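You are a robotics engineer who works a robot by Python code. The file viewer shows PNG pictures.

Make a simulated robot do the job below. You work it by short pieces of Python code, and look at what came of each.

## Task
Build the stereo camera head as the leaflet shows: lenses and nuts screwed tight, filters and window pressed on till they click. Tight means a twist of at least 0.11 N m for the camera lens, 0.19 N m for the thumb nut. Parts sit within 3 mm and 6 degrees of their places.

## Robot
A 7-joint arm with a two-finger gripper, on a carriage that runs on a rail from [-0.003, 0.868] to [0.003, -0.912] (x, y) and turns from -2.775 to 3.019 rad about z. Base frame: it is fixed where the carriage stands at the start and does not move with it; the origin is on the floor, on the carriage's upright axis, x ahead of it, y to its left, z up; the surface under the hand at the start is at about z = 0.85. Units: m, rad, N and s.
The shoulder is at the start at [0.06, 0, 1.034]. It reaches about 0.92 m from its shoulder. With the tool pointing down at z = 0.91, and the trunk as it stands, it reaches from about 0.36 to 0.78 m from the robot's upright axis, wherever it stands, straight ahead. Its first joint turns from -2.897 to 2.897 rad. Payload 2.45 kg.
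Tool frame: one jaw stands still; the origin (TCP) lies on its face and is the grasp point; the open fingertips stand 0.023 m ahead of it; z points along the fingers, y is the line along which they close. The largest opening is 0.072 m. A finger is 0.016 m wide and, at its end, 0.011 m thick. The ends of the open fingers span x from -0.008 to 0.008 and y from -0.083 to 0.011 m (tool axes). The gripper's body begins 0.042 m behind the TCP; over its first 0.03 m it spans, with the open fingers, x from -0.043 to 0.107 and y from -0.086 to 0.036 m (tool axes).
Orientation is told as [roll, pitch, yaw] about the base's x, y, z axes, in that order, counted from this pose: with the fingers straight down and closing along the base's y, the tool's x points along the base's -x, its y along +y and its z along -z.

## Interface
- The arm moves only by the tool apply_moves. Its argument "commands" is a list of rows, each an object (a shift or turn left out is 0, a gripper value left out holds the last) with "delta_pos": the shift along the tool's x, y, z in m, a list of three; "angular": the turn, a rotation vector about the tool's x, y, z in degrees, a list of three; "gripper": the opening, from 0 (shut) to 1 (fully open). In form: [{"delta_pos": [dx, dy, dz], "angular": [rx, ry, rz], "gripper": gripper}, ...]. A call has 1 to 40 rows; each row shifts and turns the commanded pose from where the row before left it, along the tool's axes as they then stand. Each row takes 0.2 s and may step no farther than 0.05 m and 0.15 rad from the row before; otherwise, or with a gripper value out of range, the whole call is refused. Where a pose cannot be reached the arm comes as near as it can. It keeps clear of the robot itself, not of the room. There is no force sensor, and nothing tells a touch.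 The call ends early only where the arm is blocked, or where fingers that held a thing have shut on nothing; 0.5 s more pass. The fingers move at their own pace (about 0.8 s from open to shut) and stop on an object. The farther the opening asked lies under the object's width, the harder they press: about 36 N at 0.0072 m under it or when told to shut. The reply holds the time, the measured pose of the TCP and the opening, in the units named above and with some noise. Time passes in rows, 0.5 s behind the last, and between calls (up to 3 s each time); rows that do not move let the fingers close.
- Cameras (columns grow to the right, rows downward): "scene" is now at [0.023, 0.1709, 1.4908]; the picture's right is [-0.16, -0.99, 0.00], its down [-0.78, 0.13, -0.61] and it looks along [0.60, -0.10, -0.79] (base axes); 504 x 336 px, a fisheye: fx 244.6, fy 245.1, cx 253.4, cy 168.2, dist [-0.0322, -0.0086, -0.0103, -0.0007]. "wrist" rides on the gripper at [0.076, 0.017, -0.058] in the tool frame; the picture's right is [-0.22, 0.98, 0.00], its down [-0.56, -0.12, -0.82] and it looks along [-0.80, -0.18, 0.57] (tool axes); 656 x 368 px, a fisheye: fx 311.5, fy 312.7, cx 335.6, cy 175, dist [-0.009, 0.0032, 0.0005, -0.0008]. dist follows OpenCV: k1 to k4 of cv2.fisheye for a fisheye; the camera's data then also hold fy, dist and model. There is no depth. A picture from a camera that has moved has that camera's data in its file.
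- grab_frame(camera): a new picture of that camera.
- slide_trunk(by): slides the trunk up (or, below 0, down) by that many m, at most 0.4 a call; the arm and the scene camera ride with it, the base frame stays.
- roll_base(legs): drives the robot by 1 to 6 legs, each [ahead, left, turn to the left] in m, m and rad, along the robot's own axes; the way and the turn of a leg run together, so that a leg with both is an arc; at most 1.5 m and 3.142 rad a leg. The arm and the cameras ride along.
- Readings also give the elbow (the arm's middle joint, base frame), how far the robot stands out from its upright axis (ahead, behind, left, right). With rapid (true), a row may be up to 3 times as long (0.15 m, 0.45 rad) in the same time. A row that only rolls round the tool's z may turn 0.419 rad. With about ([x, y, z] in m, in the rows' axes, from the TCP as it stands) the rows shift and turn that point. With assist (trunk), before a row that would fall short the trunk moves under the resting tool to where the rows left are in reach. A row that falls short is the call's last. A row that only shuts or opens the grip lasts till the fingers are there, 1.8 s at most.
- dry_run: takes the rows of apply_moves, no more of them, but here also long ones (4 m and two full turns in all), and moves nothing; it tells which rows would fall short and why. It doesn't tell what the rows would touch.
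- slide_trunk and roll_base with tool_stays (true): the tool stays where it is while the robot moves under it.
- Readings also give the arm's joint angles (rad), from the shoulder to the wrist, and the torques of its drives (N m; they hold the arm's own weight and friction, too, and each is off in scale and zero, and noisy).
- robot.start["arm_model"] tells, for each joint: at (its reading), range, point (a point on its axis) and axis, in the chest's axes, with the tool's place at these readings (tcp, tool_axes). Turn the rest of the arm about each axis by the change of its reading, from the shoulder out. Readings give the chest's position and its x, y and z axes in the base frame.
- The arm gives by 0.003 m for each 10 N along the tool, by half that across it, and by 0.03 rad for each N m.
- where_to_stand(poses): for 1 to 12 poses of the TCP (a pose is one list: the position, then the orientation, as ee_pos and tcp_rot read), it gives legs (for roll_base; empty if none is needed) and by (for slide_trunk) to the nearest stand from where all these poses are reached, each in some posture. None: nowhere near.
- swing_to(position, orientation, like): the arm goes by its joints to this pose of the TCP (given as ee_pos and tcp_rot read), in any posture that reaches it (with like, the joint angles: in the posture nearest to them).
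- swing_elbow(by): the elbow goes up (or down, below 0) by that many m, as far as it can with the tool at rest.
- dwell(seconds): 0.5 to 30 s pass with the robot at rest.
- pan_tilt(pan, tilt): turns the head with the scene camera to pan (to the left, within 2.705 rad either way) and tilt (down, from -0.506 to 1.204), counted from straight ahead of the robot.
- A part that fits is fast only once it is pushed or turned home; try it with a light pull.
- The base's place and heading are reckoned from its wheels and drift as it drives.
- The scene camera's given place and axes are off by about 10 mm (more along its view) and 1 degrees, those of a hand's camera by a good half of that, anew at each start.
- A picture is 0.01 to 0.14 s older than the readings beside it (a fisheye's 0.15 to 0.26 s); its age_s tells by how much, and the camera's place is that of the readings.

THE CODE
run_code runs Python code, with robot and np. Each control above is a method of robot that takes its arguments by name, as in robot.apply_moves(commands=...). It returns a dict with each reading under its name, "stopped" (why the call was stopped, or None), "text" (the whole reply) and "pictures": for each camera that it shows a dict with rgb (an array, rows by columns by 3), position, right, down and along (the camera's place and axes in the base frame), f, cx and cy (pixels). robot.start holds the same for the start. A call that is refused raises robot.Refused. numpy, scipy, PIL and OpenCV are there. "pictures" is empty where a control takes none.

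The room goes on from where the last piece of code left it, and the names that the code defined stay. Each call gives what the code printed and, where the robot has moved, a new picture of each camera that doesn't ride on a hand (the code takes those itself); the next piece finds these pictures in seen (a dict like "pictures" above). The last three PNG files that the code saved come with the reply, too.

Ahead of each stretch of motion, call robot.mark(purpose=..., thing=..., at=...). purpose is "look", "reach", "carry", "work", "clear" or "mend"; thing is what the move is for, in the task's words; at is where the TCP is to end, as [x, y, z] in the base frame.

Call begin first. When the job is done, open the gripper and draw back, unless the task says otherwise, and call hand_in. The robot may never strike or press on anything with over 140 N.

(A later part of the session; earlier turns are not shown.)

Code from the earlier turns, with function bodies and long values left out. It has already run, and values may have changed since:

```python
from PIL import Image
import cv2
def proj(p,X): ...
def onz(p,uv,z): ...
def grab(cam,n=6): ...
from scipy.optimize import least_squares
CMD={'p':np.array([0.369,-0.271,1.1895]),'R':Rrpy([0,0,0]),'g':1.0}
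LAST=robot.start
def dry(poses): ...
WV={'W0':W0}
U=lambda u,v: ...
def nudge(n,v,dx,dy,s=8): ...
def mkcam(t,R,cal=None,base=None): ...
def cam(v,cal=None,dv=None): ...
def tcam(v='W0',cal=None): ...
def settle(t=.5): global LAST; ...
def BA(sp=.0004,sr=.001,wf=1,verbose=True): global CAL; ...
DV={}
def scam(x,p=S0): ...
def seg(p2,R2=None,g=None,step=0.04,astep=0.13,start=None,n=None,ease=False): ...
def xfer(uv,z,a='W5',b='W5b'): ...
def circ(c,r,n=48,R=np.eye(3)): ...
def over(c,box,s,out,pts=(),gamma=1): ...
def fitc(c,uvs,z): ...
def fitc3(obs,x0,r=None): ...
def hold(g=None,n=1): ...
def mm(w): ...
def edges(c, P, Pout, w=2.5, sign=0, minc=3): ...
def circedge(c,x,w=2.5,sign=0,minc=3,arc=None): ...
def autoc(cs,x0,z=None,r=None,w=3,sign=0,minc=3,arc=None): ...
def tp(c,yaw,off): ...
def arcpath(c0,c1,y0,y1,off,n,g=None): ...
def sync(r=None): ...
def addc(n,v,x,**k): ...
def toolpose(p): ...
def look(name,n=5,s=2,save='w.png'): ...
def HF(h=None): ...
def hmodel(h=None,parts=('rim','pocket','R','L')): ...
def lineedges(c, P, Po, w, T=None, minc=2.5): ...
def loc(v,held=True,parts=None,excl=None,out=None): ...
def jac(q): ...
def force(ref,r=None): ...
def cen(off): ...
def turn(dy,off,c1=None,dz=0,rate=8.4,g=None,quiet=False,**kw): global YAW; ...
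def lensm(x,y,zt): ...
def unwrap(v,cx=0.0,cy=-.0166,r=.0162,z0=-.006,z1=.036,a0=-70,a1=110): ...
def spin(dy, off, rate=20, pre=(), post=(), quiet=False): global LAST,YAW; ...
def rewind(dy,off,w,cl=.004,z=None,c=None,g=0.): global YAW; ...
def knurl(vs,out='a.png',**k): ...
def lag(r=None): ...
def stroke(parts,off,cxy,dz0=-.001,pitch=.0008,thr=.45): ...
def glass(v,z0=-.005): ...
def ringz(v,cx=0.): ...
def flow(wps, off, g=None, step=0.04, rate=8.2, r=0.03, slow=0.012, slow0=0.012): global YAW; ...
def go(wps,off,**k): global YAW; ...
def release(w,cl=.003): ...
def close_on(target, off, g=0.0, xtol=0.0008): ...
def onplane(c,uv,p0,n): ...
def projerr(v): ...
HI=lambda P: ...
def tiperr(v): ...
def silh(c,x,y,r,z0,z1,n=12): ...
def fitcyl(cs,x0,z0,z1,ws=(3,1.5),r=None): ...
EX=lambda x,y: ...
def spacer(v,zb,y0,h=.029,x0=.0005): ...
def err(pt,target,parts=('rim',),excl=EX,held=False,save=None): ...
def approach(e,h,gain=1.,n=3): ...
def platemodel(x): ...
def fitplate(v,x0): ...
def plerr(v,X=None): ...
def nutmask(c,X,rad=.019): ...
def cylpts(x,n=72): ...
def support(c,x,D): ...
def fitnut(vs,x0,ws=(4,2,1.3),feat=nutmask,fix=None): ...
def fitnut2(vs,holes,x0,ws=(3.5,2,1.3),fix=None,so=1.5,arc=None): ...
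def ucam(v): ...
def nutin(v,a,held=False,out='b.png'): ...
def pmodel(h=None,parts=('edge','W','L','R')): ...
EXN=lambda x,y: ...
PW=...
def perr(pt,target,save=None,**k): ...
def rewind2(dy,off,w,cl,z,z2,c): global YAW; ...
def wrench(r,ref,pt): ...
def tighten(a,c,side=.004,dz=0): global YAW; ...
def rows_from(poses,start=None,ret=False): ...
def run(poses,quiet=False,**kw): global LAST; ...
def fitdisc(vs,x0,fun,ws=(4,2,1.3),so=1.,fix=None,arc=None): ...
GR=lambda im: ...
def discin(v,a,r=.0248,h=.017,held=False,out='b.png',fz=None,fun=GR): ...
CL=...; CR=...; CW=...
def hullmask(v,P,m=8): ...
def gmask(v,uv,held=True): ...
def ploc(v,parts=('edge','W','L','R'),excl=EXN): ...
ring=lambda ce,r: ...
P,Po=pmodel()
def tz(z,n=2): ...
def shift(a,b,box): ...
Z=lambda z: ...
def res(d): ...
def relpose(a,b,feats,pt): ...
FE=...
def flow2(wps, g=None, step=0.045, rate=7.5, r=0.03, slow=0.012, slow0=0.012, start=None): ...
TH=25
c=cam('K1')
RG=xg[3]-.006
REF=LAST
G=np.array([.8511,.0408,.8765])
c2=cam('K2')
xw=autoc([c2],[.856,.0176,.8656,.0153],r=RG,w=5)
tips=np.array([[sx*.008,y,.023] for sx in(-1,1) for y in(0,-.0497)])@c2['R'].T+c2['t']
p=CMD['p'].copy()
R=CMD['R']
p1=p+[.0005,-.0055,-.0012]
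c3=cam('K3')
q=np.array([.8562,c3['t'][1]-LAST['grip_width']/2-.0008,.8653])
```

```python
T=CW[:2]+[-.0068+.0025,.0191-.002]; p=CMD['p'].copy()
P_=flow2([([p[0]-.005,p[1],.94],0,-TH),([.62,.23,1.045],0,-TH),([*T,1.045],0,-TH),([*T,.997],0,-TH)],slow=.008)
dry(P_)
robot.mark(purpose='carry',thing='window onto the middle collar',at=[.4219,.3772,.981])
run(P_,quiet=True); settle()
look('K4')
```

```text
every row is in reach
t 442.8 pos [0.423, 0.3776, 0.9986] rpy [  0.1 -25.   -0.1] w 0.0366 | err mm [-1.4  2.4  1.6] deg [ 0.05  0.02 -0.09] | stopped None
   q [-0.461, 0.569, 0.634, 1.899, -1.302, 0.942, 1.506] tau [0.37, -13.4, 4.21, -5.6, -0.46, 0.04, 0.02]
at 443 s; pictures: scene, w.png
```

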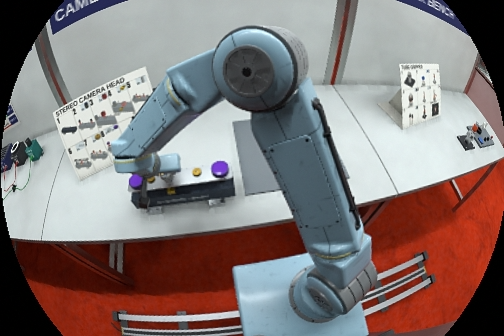

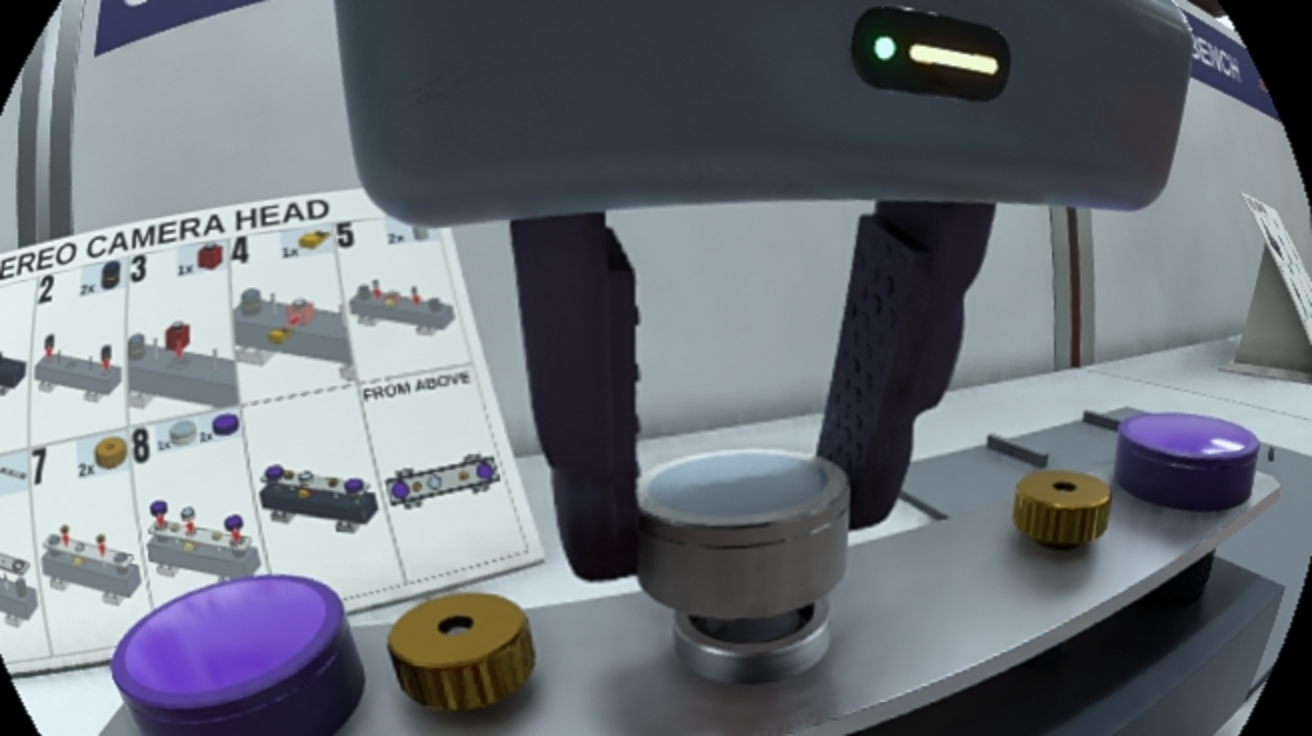

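```python
c=cam('K4'); print(c['t'])
q=c['t']+[.0068,-.0191,-.012]
f=over(c,(600,430,900,736),7,'a.png',[ring(q,.0154),ring(q-[0,0,.0155],.0188),P,np.r_[ring(CW,.0145),ring([*CW[:2],PW[3]],.0145)]],gamma=.8)
f2=over(c,(340,440,1300,736),3,'b.png',[P],gamma=.8)
```

```text
[0.42345659 0.37860312 0.99857941]
at 443 s; pictures: a.png, b.png
```

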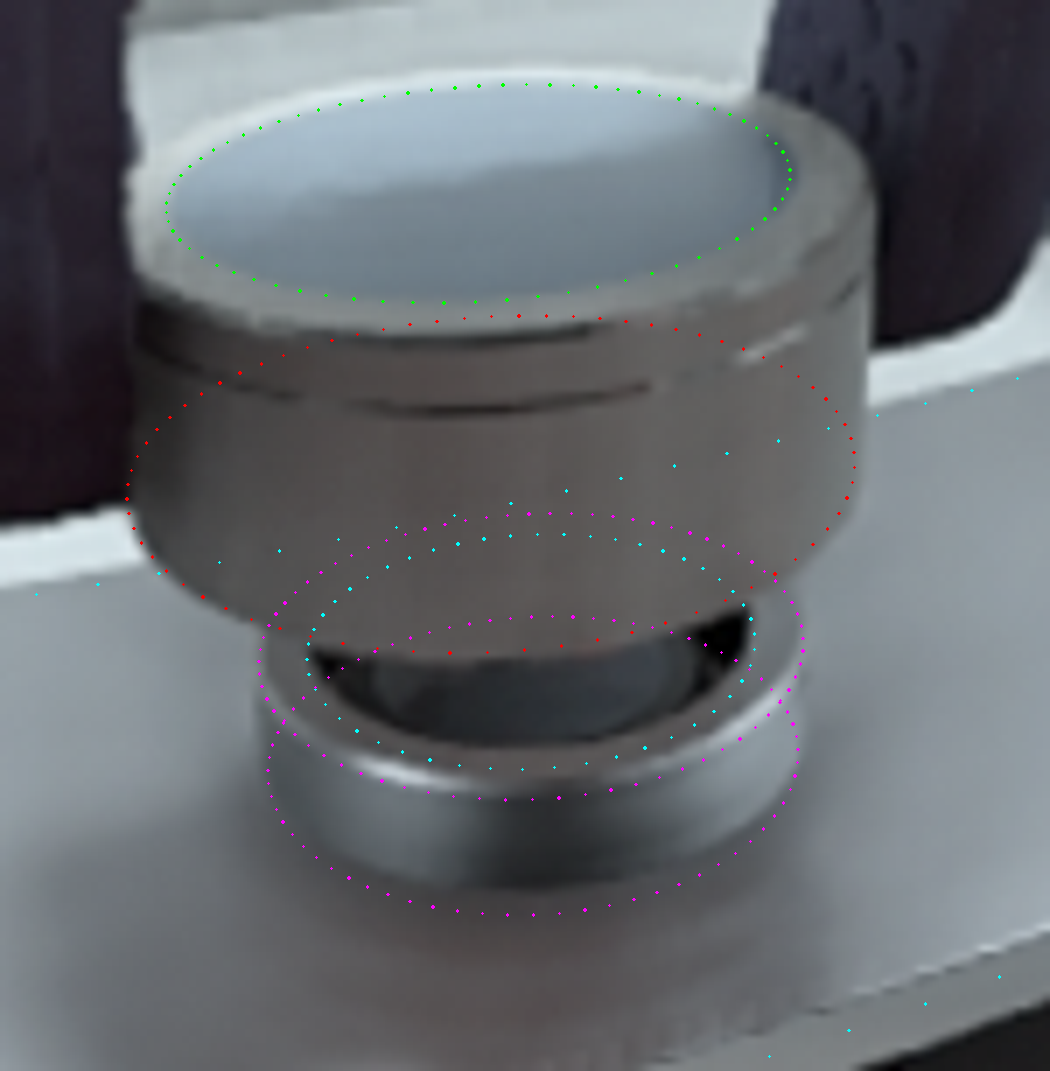

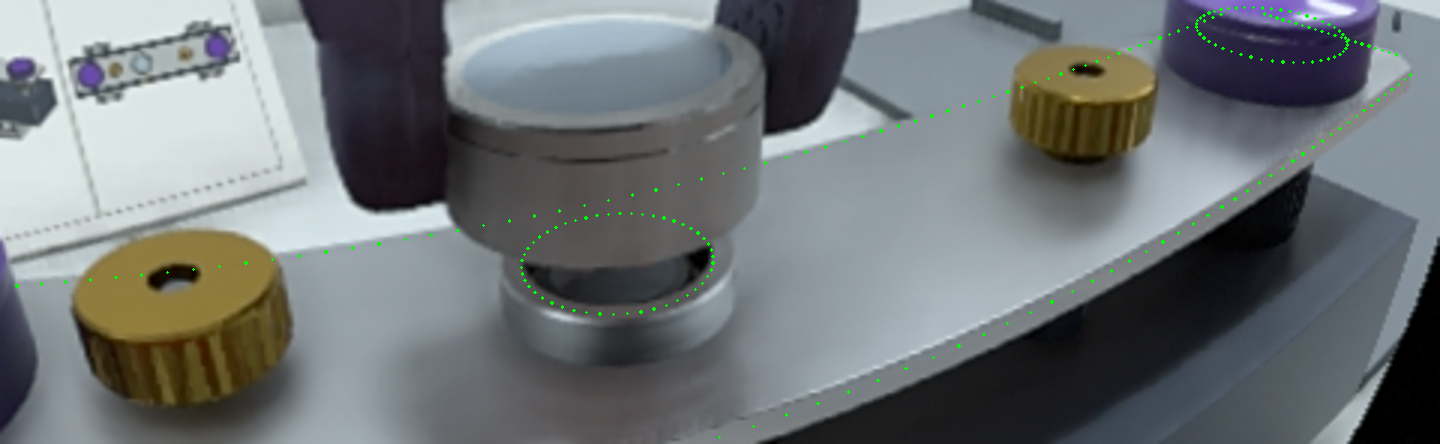

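```python
def wfit(v,nr,fr,ci,cb,rot=True):
    def res(d):
        c=cam(v,dv=d[:6]); r=[]
        def px(P_,u):
            Q=proj(c,P_); A=Q[:-1];B=Q[1:]; t=np.clip(((u-A)*(B-A)).sum(1)/((B-A)**2).sum(1),0,1); D=u-(A+t[:,None]*(B-A)); j=np.linalg.norm(D,axis=1).argmin(); T_=(B-A)[j]
            return (T_[0]*D[j,1]-T_[1]*D[j,0])/np.linalg.norm(T_)
        T_=HF(PW); ys=np.linspace(-.15,.15,150)
        for u in nr: r.append(px(T_(np.c_[-.028+0*ys,ys,0*ys]),u))
        for u in fr: r.append(px(T_(np.c_[.028+0*ys,ys,0*ys]),u))
        for u in ci: r.append(px(circ(CW,.01193,200),u))
        for u in cb: r.append(px(circ([*CW[:2],PW[3]],d[6],200),u))
        return np.r_[np.array(r)/.4,d[3:6]/.002,d[:3]/.002,(d[6]-.0146)/.0002]
    s=least_squares(res,np.r_[np.zeros(6),.0146],x_scale=1e-3); DV[v]=s.x[:6]; c=cam(v)
    e=c['t']+c['R']@WB-CW; print((s.x*1e3).round(2),(s.fun[:-7]*.4).round(1)); print('ERR',(e*1e3).round(2)); return e
WB=c['R'].T@np.array([.0068,-.0191,-.0277])
nr=[f(*q) for q in[(800,1022),(900,983),(1040,931)]]+[f2(*q) for q in[(950,337),(1100,273),(1250,186),(1400,76)]]
fr=[f(*q) for q in[(10,587),(140,566),(885,406),(1040,364)]]+[f2(*q) for q in[(40,280),(300,248),(900,122),(1000,91)]]
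ci=[f(*q) for q in[(312,665),(350,712),(430,740),(520,747),(620,735),(700,700),(742,655),(749,615)]]
cb=[f(*q) for q in[(272,780),(330,850),(430,882),(520,889),(620,877),(720,838),(790,765)]]
e=wfit('K4',nr,fr,ci,cb)
xg=autoc([cam('K4')],[*(cam('K4')['t']+[.0068,-.0191,-.012]),RG],r=RG,w=1.5); print(xg[:3]-cam('K4')['t'])
```

```text
[-1.85  0.53 -0.   -1.41 -1.6   1.97 14.48] [-0.4  0.4  0.7  0.8 -1.4 -1.1  0.7 -0.1 -0.2 -0.3 -0.2 -0.7  0.7 -0.
  0.1  0.   0.5 -0.  -0.3  0.   0.1  0.1  0.1  0.2  0.4 -0.4 -0.6 -0.5
 -0.2  0.5]
ERR [-0.25  1.92 10.5 ]
circle [0.42721 0.36022 0.98717 0.01541] n [57] mad mm 0.097
[ 0.00560498 -0.01891768 -0.0114085 ]
at 443 s; pictures: none, as the robot has not moved
```

```python
WB=cam('K4')['R'].T@np.array([.0061,-.0190,-.0273])
approach(np.array([-.0008,.0019,.0108]),.003)
look('K5',save=None); c=cam('K5'); print(c['t'])
f=over(c,(600,430,900,736),7,'a.png',[ring(c['t']+c['R']@WB,.0188),P,np.r_[ring([*CW[:2],PW[3]],.0145)]],gamma=.8)
FW=[((1030,470,1100,510),.968),((425,605,490,645),.968),((1125,410,1250,450),.970),((495,530,550,575),.852),((980,430,1050,468),.865),((1245,565,1295,610),.919)]
cA=cam('K4'); X=[];Y=[]
for box,z in FW:
    try:
        cu,cv=(box[0]+box[2])/2,(box[1]+box[3])/2; s_=shift('K4','K5',box); X.append(onz(cA,U(cu,cv),z)); Y.append(U(cu+2*s_[0],cv+2*s_[1]))
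    except Exception as ex: print('skip',box)
X=np.array(X);Y=np.array(Y)
s=least_squares(lambda d:np.r_[(proj(cam('K5',dv=d),X)-Y).ravel(),(d[3:]-DV['K4'][3:])*150],DV['K4'],x_scale=1e-3,loss='soft_l1',f_scale=.2); print(s.fun.round(1),s.x*1e3)
c=cam('K5',dv=s.x); print('ERR',(c['t']+c['R']@WB-CW)*1e3)
```

```text
t 444.4 pos [0.4234, 0.3761, 0.9913] rpy [  0.1 -25.   -0.1] w 0.0366 | err mm [-1.8  2.8  2.1] deg [ 0.05  0.02 -0.09] | stopped None
   q [-0.463, 0.576, 0.625, 1.911, -1.316, 0.925, 1.531] tau [0.31, -13.28, 4.06, -5.72, -0.46, 0.03, 0.11]
[0.42341814 0.37626611 0.99143207]
[-0.1 -0.2 -0.   0.1  0.1  0.3  0.1 -0.1 -0.3  0.   0.1 -0.  -0.   0.1
  0. ] [-1.1404686   0.55000331 -0.06658601 -1.46210409 -0.7648851   1.98120211]
ERR [-0.37435163 -0.27643312  3.64886483]
at 444 s; pictures: scene, a.png
```

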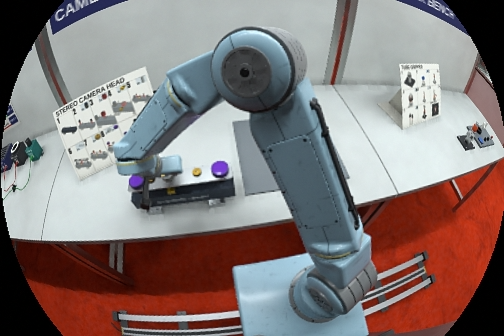

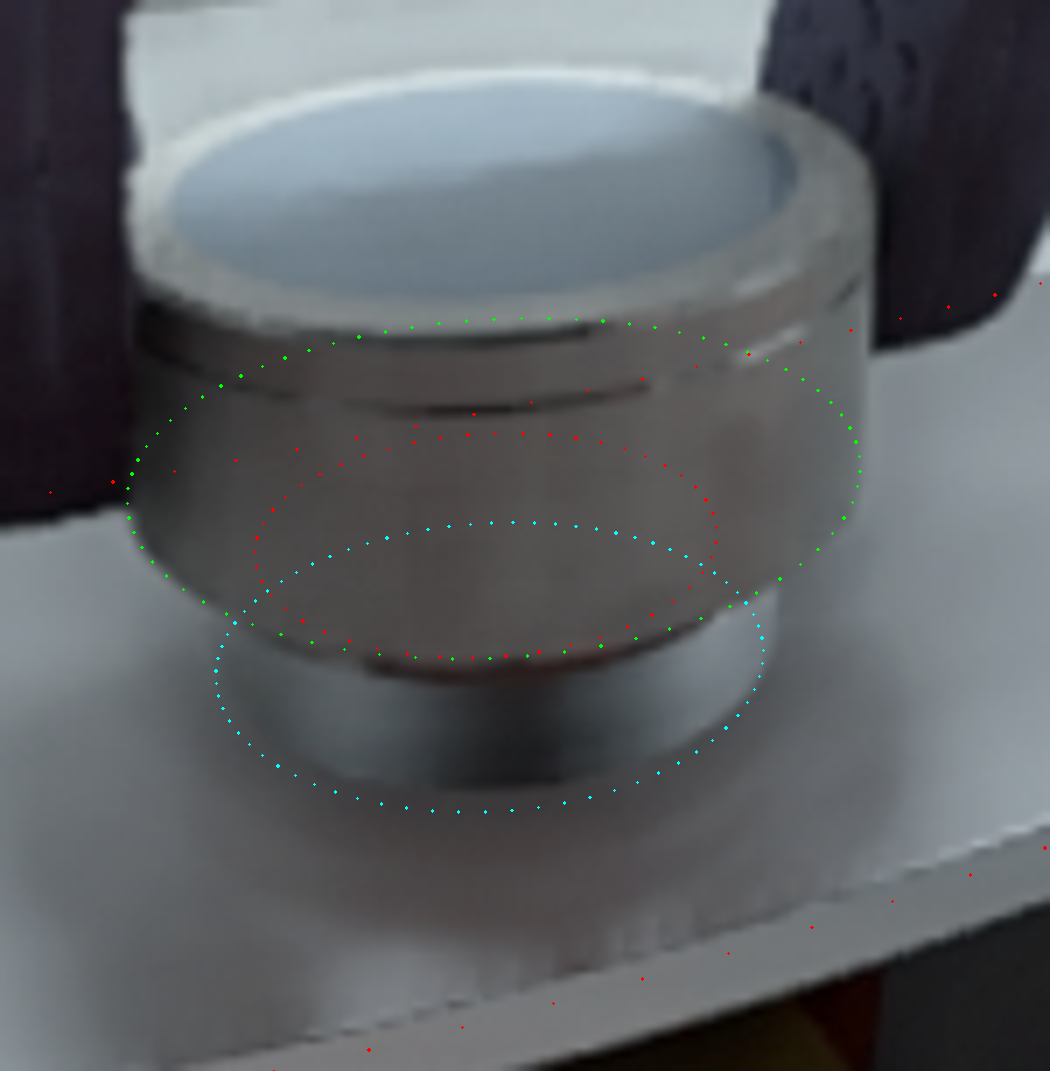

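```python
REF=LAST; DV['K5']=s.x
p=CMD['p']+[.0003,.0001,0]; R=CMD['R']; z0=p[2]
run([Z(z0-d_) for d_ in(.002,.005,.008,.010,.0112)],quiet=True); settle(); print(force(REF))
look('K6')
def track(a,b):
    cA=cam(a); X=[];Y=[]
    for w in XW:
        u=proj(cA,w[None])[0]; cu,cv=int(round(655-u[0]))*2,int(round(367-u[1]))*2; box=(cu-30,cv-20,cu+30,cv+20)
        try: s_=shift(a,b,box); X.append(onz(cA,U(cu,cv),w[2])); Y.append(U(cu+2*s_[0],cv+2*s_[1]))
        except Exception as ex: print('skip',box)
    X=np.array(X);Y=np.array(Y)
    s=least_squares(lambda d:np.r_[(proj(cam(b,dv=d),X)-Y).ravel(),(d[3:]-DV[a][3:])*50],DV[a],x_scale=1e-3,loss='soft_l1',f_scale=.2); DV[b]=s.x
    c=cam(b); print(b,'ERR',((c['t']+c['R']@WB-CW)*1e3).round(2),'res',abs(s.fun).max().round(1),'in hand',shift('K5',b,(680,500,810,560)))
XW=X.copy(); track('K5','K6')
```

```text
t 446.1 pos [0.4234, 0.3763, 0.9832] rpy [ -0.2 -25.2   0.1] w 0.0366 | err mm [-2.1  2.9  5.2] deg [-0.16 -0.21 -0.02] | stopped None
   q [-0.478, 0.59, 0.607, 1.92, -1.342, 0.911, 1.564] tau [0.04, -10.75, 3.83, -2.8, 0.25, -0.03, 0.14]
[-2.5 -0.7 -6.5]
K6 ERR [1.16 0.02 7.29] res 16.3 in hand [-0.41  0.1 ]
at 446 s; pictures: scene, w.png
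```

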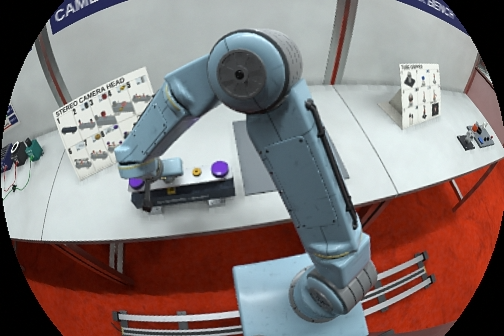

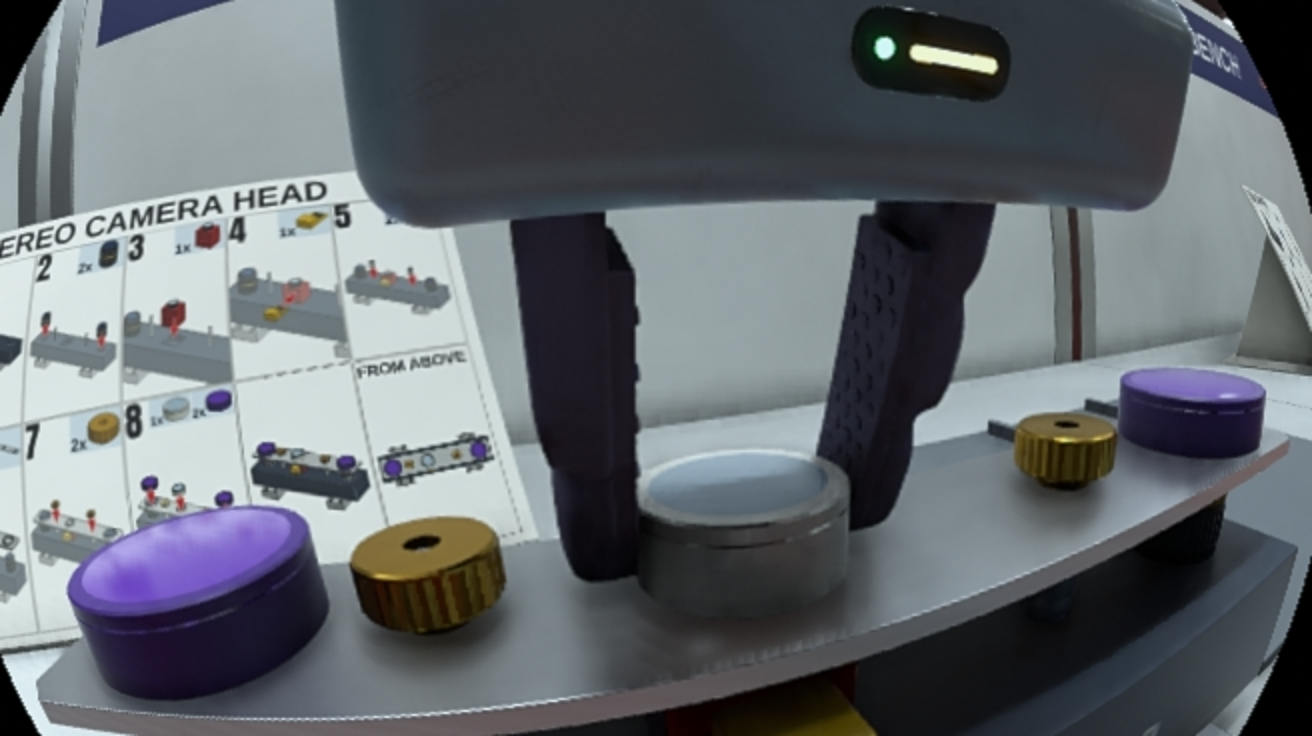

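```python
DV['K6']=DV['K5'].copy(); c=cam('K6'); print(((c['t']+c['R']@WB-CW)*1e3).round(2))
FE2=[((385,524,455,566),.968),((1030,408,1100,446),.968),((30,670,90,730),.953),((1235,425,1298,470),.953),((1262,535,1305,575),.919),((492,510,545,540),.853),((980,414,1014,442),.865),((810,660,876,730),.93)]
robot.mark(purpose='work',thing='press the window on till it clicks',at=[.4234,.3763,.981])
tz(z0-.017,2); settle(); print(force(REF))
look('K7'); relpose('K6','K7',FE2,WB); print('in hand',shift('K6','K7',(680,500,810,560)))
```

```text
[-0.55 -0.49 -5.49]
cmd 0.9722 ee [0.4223, 0.3763, 0.9816] [ -0.1 -25.4   0.2] w 0.0366 F [ -1.   -1.4 -17.1]
t 447.2 pos [0.4223, 0.3763, 0.9816] rpy [ -0.1 -25.4   0.2] w 0.0366 | err mm [-3.2  2.9  9.3] deg [-0.1  -0.38  0.18] | stopped None
   q [-0.482, 0.593, 0.602, 1.92, -1.349, 0.909, 1.571] tau [0.22, -6.84, 1.68, -0.64, 1.1, 0.16, 0.26]
[ -2.5  -2.5 -15. ]
Traceback (most recent call last):
  File "code154", line 5, in <module>
    look('K7'); relpose('K6','K7',FE2,WB); print('in hand',shift('K6','K7',(680,500,810,560)))
                ~~~~~~~^^^^^^^^^^^^^^^^^^
  File "code140", line 4, in relpose
    cu,cv=(box[0]+box[2])/2,(box[1]+box[3])/2; s_=shift(a,b,box)
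                                                  ~~~~~^^^^^^^^^
  File "code123", line 5, in shift
    T=A[y0:y1,x0:x1]; m=cv2.matchTemplate(B[y0-20:y1+20,x0-20:x1+20],T,cv2.TM_CCOEFF_NORMED); j=np.unravel_index(m.argmax(),m.shape)
                        ~~~~~~~~~~~~~~~~~^^^^^^^^^^^^^^^^^^^^^^^^^^^^^^^^^^^^^^^^^^^^^^^^^^^
cv2.error: OpenCV(4.12.0) /io/opencv/modules/imgproc/src/templmatch.cpp:1179: error: (-215:Assertion failed) _img.size().height <= _templ.size().height && _img.size().width <= _templ.size().width in function 'matchTemplate'
at 447 s; pictures: scene, w.png
```

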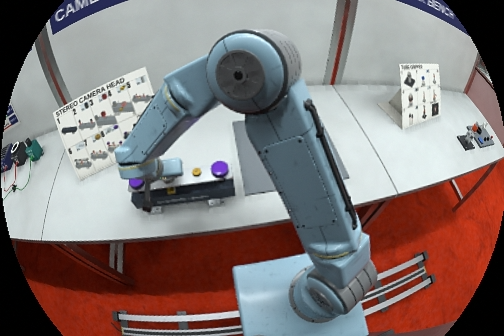

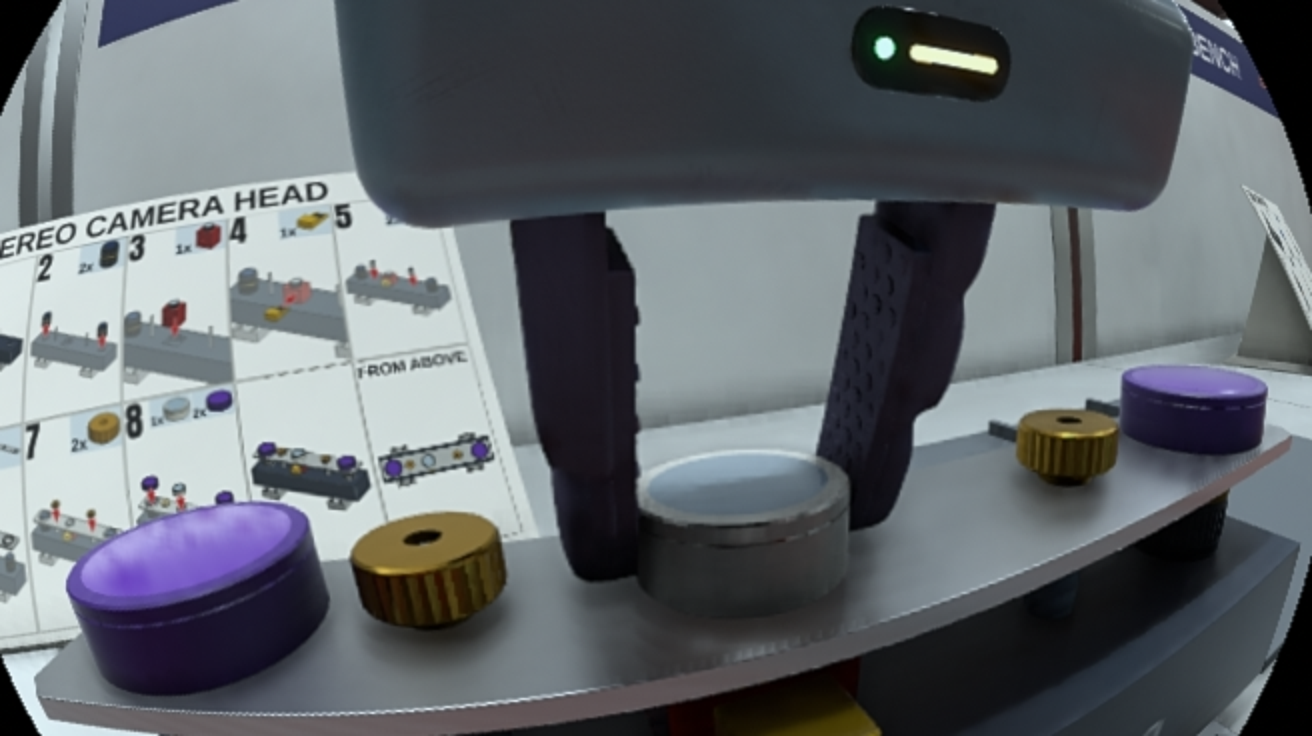

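```python
def shift(a,b,box,m_=20):
    x0,y0,x1,y1=[v//2+m_ for v in box]
    g=lambda v:np.pad(cv2.cvtColor(np.ascontiguousarray(WV[v]['rgb'][::-1,::-1]),cv2.COLOR_RGB2GRAY).astype(np.float32),m_,mode='edge')
    A,B=g(a),g(b)
    T=A[y0:y1,x0:x1]; m=cv2.matchTemplate(B[y0-m_:y1+m_,x0-m_:x1+m_],T,cv2.TM_CCOEFF_NORMED); j=np.unravel_index(m.argmax(),m.shape)
    W=np.array([[1,0,x0-m_+j[1]],[0,1,y0-m_+j[0]]],np.float32)
    _,W=cv2.findTransformECC(T,B,W,cv2.MOTION_TRANSLATION,(3,100,1e-5),None,1)
    return (W[:,2]-[x0,y0]).round(2)
relpose('K6','K7',FE2,WB); print('in hand',shift('K6','K7',(680,500,810,560)))
DV['K7']=DV['K5'].copy(); c=cam('K7'); print(((c['t']+c['R']@WB-CW)*1e3).round(2))
```

```text
K6 K7 part moved mm [ 0.31  0.41 -0.99] rot deg [-0.1  -0.1   0.15] res 0.63
in hand [-0.22 -0.36]
[-1.11 -0.16 -6.21]
at 447 s; pictures: none, as the robot has not moved
```

```python
robot.mark(purpose='work',thing='light pull on the window to check it',at=[.4234,.3763,.9825])
run([Z(z) for z in(.976,.9785,.980,.9811)],quiet=True); settle(); print(force(REF))
look('K8'); relpose('K6','K8',FE2,WB); print('in hand',shift('K7','K8',(680,500,810,560)))
```

```text
t 448.6 pos [0.4224, 0.3762, 0.9816] rpy [  0.  -25.3   0.1] w 0.0366 | err mm [-3.1  2.8  0.5] deg [ 0.   -0.27  0.06] | stopped None
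   q [-0.478, 0.59, 0.604, 1.923, -1.342, 0.902, 1.571] tau [0.98, -12.93, 4.04, -4.7, -0.11, 0.6, 0.05]
[-2.3 -3.2  0.6]
K6 K8 part moved mm [ 0.33  0.42 -0.98] rot deg [0.07 0.04 0.14] res 0.4
in hand [ 0.1  -0.05]
at 449 s; pictures: scene, w.png
```

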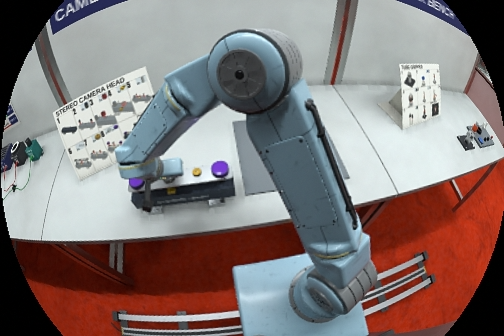

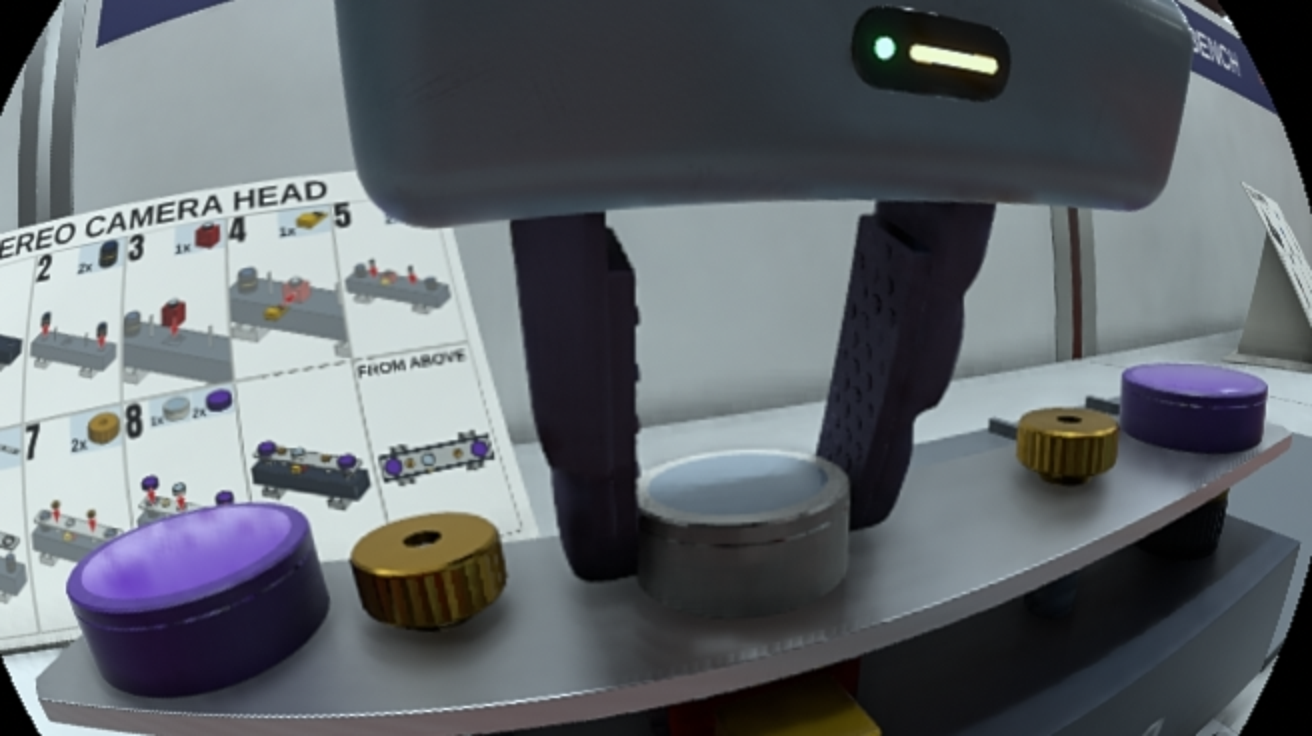

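```python
p=p+[.0006,.001,0]
run([Z(.9818)],quiet=True); print(force(REF))
look('K9',save=None); relpose('K6','K9',FE2,WB); print(LAST['ee_pos'],'in hand',shift('K7','K9',(680,500,810,560)))
```

```text
[ 2.  -0.8  1.8]
K6 K9 part moved mm [ 0.33  0.42 -0.99] rot deg [0.08 0.07 0.14] res 0.35
[0.4225, 0.3763, 0.9816] in hand [ 0.08 -0.01]
at 449 s; pictures: scene
```

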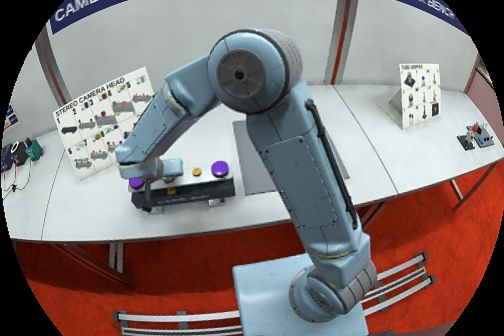

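```python
robot.mark(purpose='clear',thing='window',at=[.385,.38,1.07])
R=CMD['R']; p1=np.r_[p[:2],.980]+[-.0003,0,0]
run([(p1,R,None),(p1,R,mm(47)),(p1+R@[0,.003,0],R,None)],quiet=True); settle()
look('K10',n=8)
DV['K10']=DV['K5'].copy(); c=cam('K10')
f=over(c,(20,470,560,736),5,'a.png',[ring([*CL[:2],PW[3]],.0248),ring([*CL[:2],PW[3]+.017],.0214),pmodel(parts=('edge',))[0]],gamma=.7)
f2=over(c,(980,340,1312,620),7,'b.png',[ring([*CR[:2],PW[3]],.0248),ring([*CR[:2],PW[3]+.017],.0214),pmodel(parts=('edge',))[0]],gamma=.7)
```

```text
t 450.7 pos [0.424, 0.3797, 0.9826] rpy [ -0.1 -25.    0. ] w 0.047 | err mm [-1.7  2.3  2.6] deg [-0.05 -0.04 -0.02] | stopped None
   q [-0.483, 0.595, 0.604, 1.911, -1.337, 0.911, 1.562] tau [0.44, -13.84, 4.34, -5.23, -0.47, 0.0, 0.09]
at 451 s; pictures: scene, w.png, a.png, b.png
```

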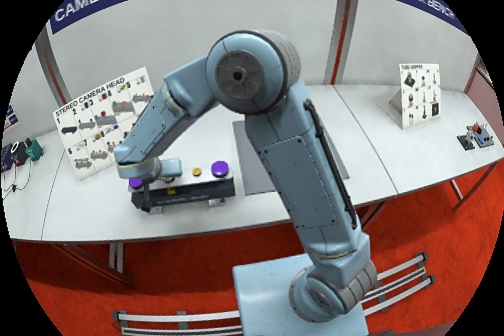

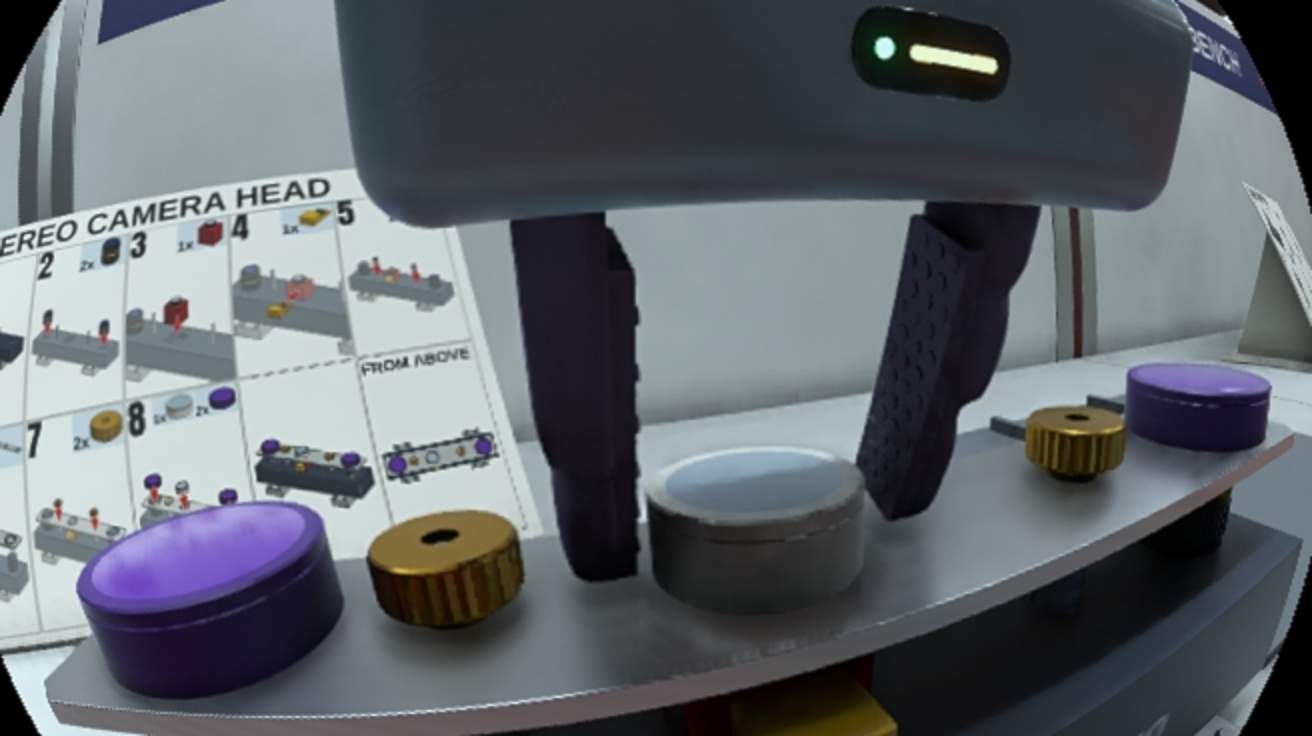

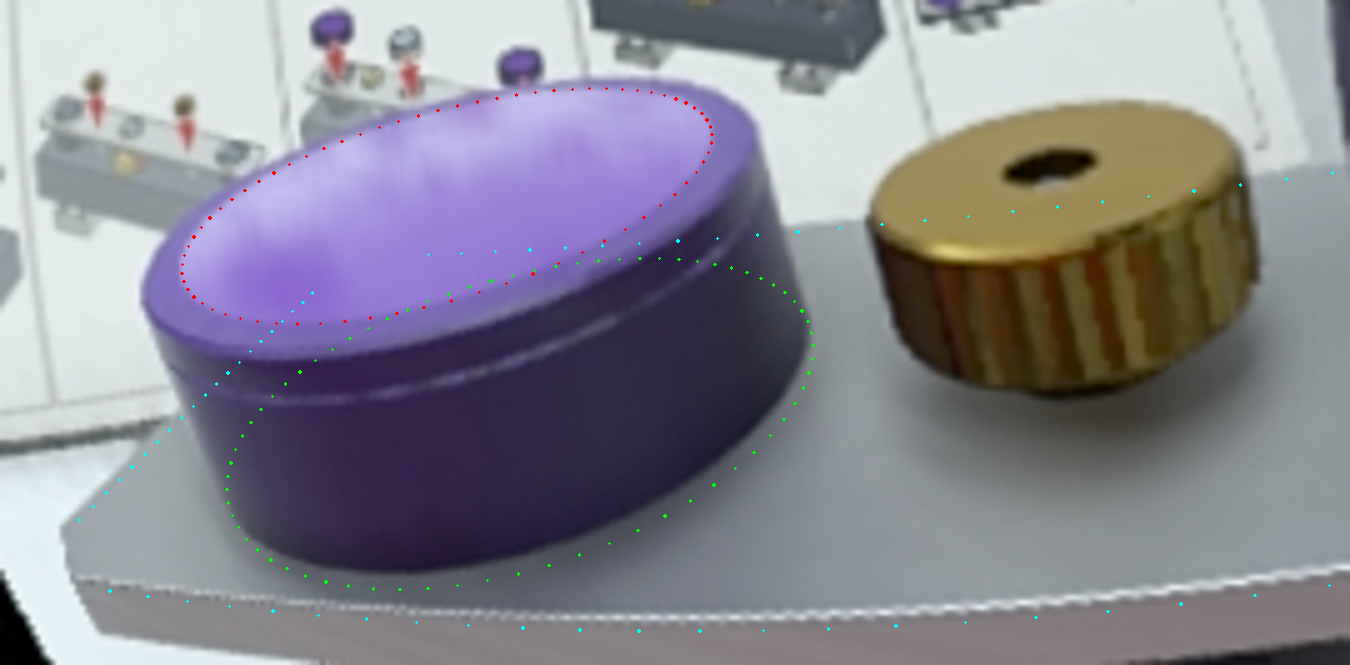

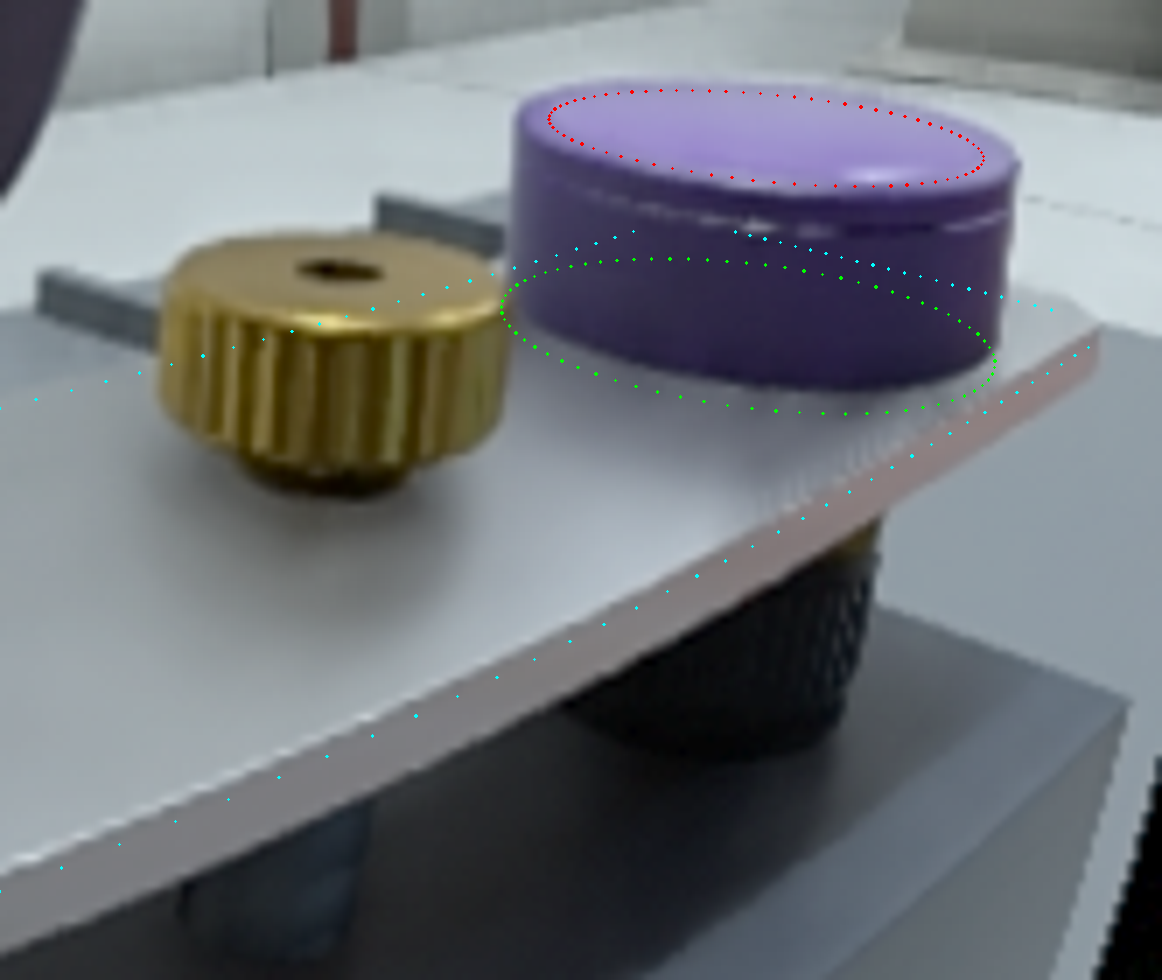

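```python
def stay(a,b,feats,top,r):
    ca=cam(a,dv=np.zeros(6)); X=[];Y=[]
    for box,z in feats:
        try:
            cu,cv=(box[0]+box[2])/2,(box[1]+box[3])/2; s_=shift(a,b,box); X.append(onz(ca,U(cu,cv),z)); Y.append(U(cu+2*s_[0],cv+2*s_[1]))
        except Exception: print('skip',box)
    X=np.array(X);Y=np.array(Y)
    s=least_squares(lambda d:(proj(cam(b,dv=d),X)-Y).ravel(),np.zeros(6),x_scale=1e-3,loss='soft_l1',f_scale=.15); cb_=cam(b,dv=s.x)
    xa=autoc([ca],[*top,r],z=top[2],w=5); xb=autoc([cb_],xa,z=top[2],w=3)
    up=onz(ca,proj(ca,(xa[:3]+[0,0,.001])[None])[0],top[2])-xa[:3]
    print(a,b,'res',np.median(abs(s.fun)).round(2),'apparent shift mm',((xb-xa)*1e3).round(2),'a 1 mm rise would give',(up*1e3).round(2))
stay('G9','G10',[((810,335,860,365),.968),((830,268,890,310),.960),((790,700,860,734),.953),((505,665,550,715),.919),((890,640,930,690),.854),((280,385,320,425),.852),((1110,262,1160,300),.86),((130,310,240,430),.87)],[*CL[:2],.970],.0214)
stay('H12','H13',FE,[*CR[:2],.970],.0214)
stay('K9','K10',[((b[0],b[1]-4,b[2],b[3]-4),z) for b,z in FE2[:-1]],[*CW[:2],.970],.0154)
```

```text
circle [0.42874 0.45742 0.97    0.02153] n [55] mad mm 0.062
circle [0.42857 0.45727 0.97    0.02151] n [54] mad mm 0.052
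G9 G10 res 0.19 apparent shift mm [-0.17 -0.15  0.   -0.02] a 1 mm rise would give [ 0.22 -1.13  0.  ]
circle [0.43027 0.20687 0.97    0.02157] n [50] mad mm 0.06
circle [0.43029 0.20674 0.97    0.02161] n [48] mad mm 0.071
H12 H13 res 0.05 apparent shift mm [ 0.03 -0.12  0.    0.04] a 1 mm rise would give [ 1.01 -0.55  0.  ]
circle [0.42917 0.35807 0.97    0.01726] n [55] mad mm 0.165
circle [0.42838 0.35819 0.97    0.01763] n [53] mad mm 0.172
K9 K10 res 0.1 apparent shift mm [-0.79  0.13  0.    0.37] a 1 mm rise would give [ 2.69 -0.91  0.  ]
at 451 s; pictures: none, as the robot has not moved
```

```python
p=CMD['p'].copy()
P_=flow2([([p[0],p[1],1.035],0,-TH),([.375,.37,1.085],0,-5)],r=.025)
P_=[(a,b,None if a[2]<1.015 else 1.) for a,b,_ in P_]
robot.mark(purpose='clear',thing='finished camera head',at=[.375,.37,1.085])
run(P_,quiet=True); settle()
look('END',n=8)
sc=grab('scene'); Image.fromarray(sc['rgb']).resize((1512,1008),Image.BICUBIC).save('a.png')
Image.fromarray(robot.start['pictures']['scene']['rgb']).resize((1512,1008),Image.BICUBIC).save('b.png')
```

```text
t 452.8 pos [0.3721, 0.373, 1.0857] rpy [ 0.1 -5.1 -0.1] w 0.0716 | err mm [-2.9  3.   0.7] deg [ 0.06 -0.1  -0.11] | stopped None
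   q [-0.276, 0.48, 0.867, 1.751, -0.855, 1.269, 0.969] tau [0.17, -11.81, 5.03, -5.98, -0.18, 0.0, 0.17]
at 453 s; pictures: scene, w.png, a.png, b.png
```

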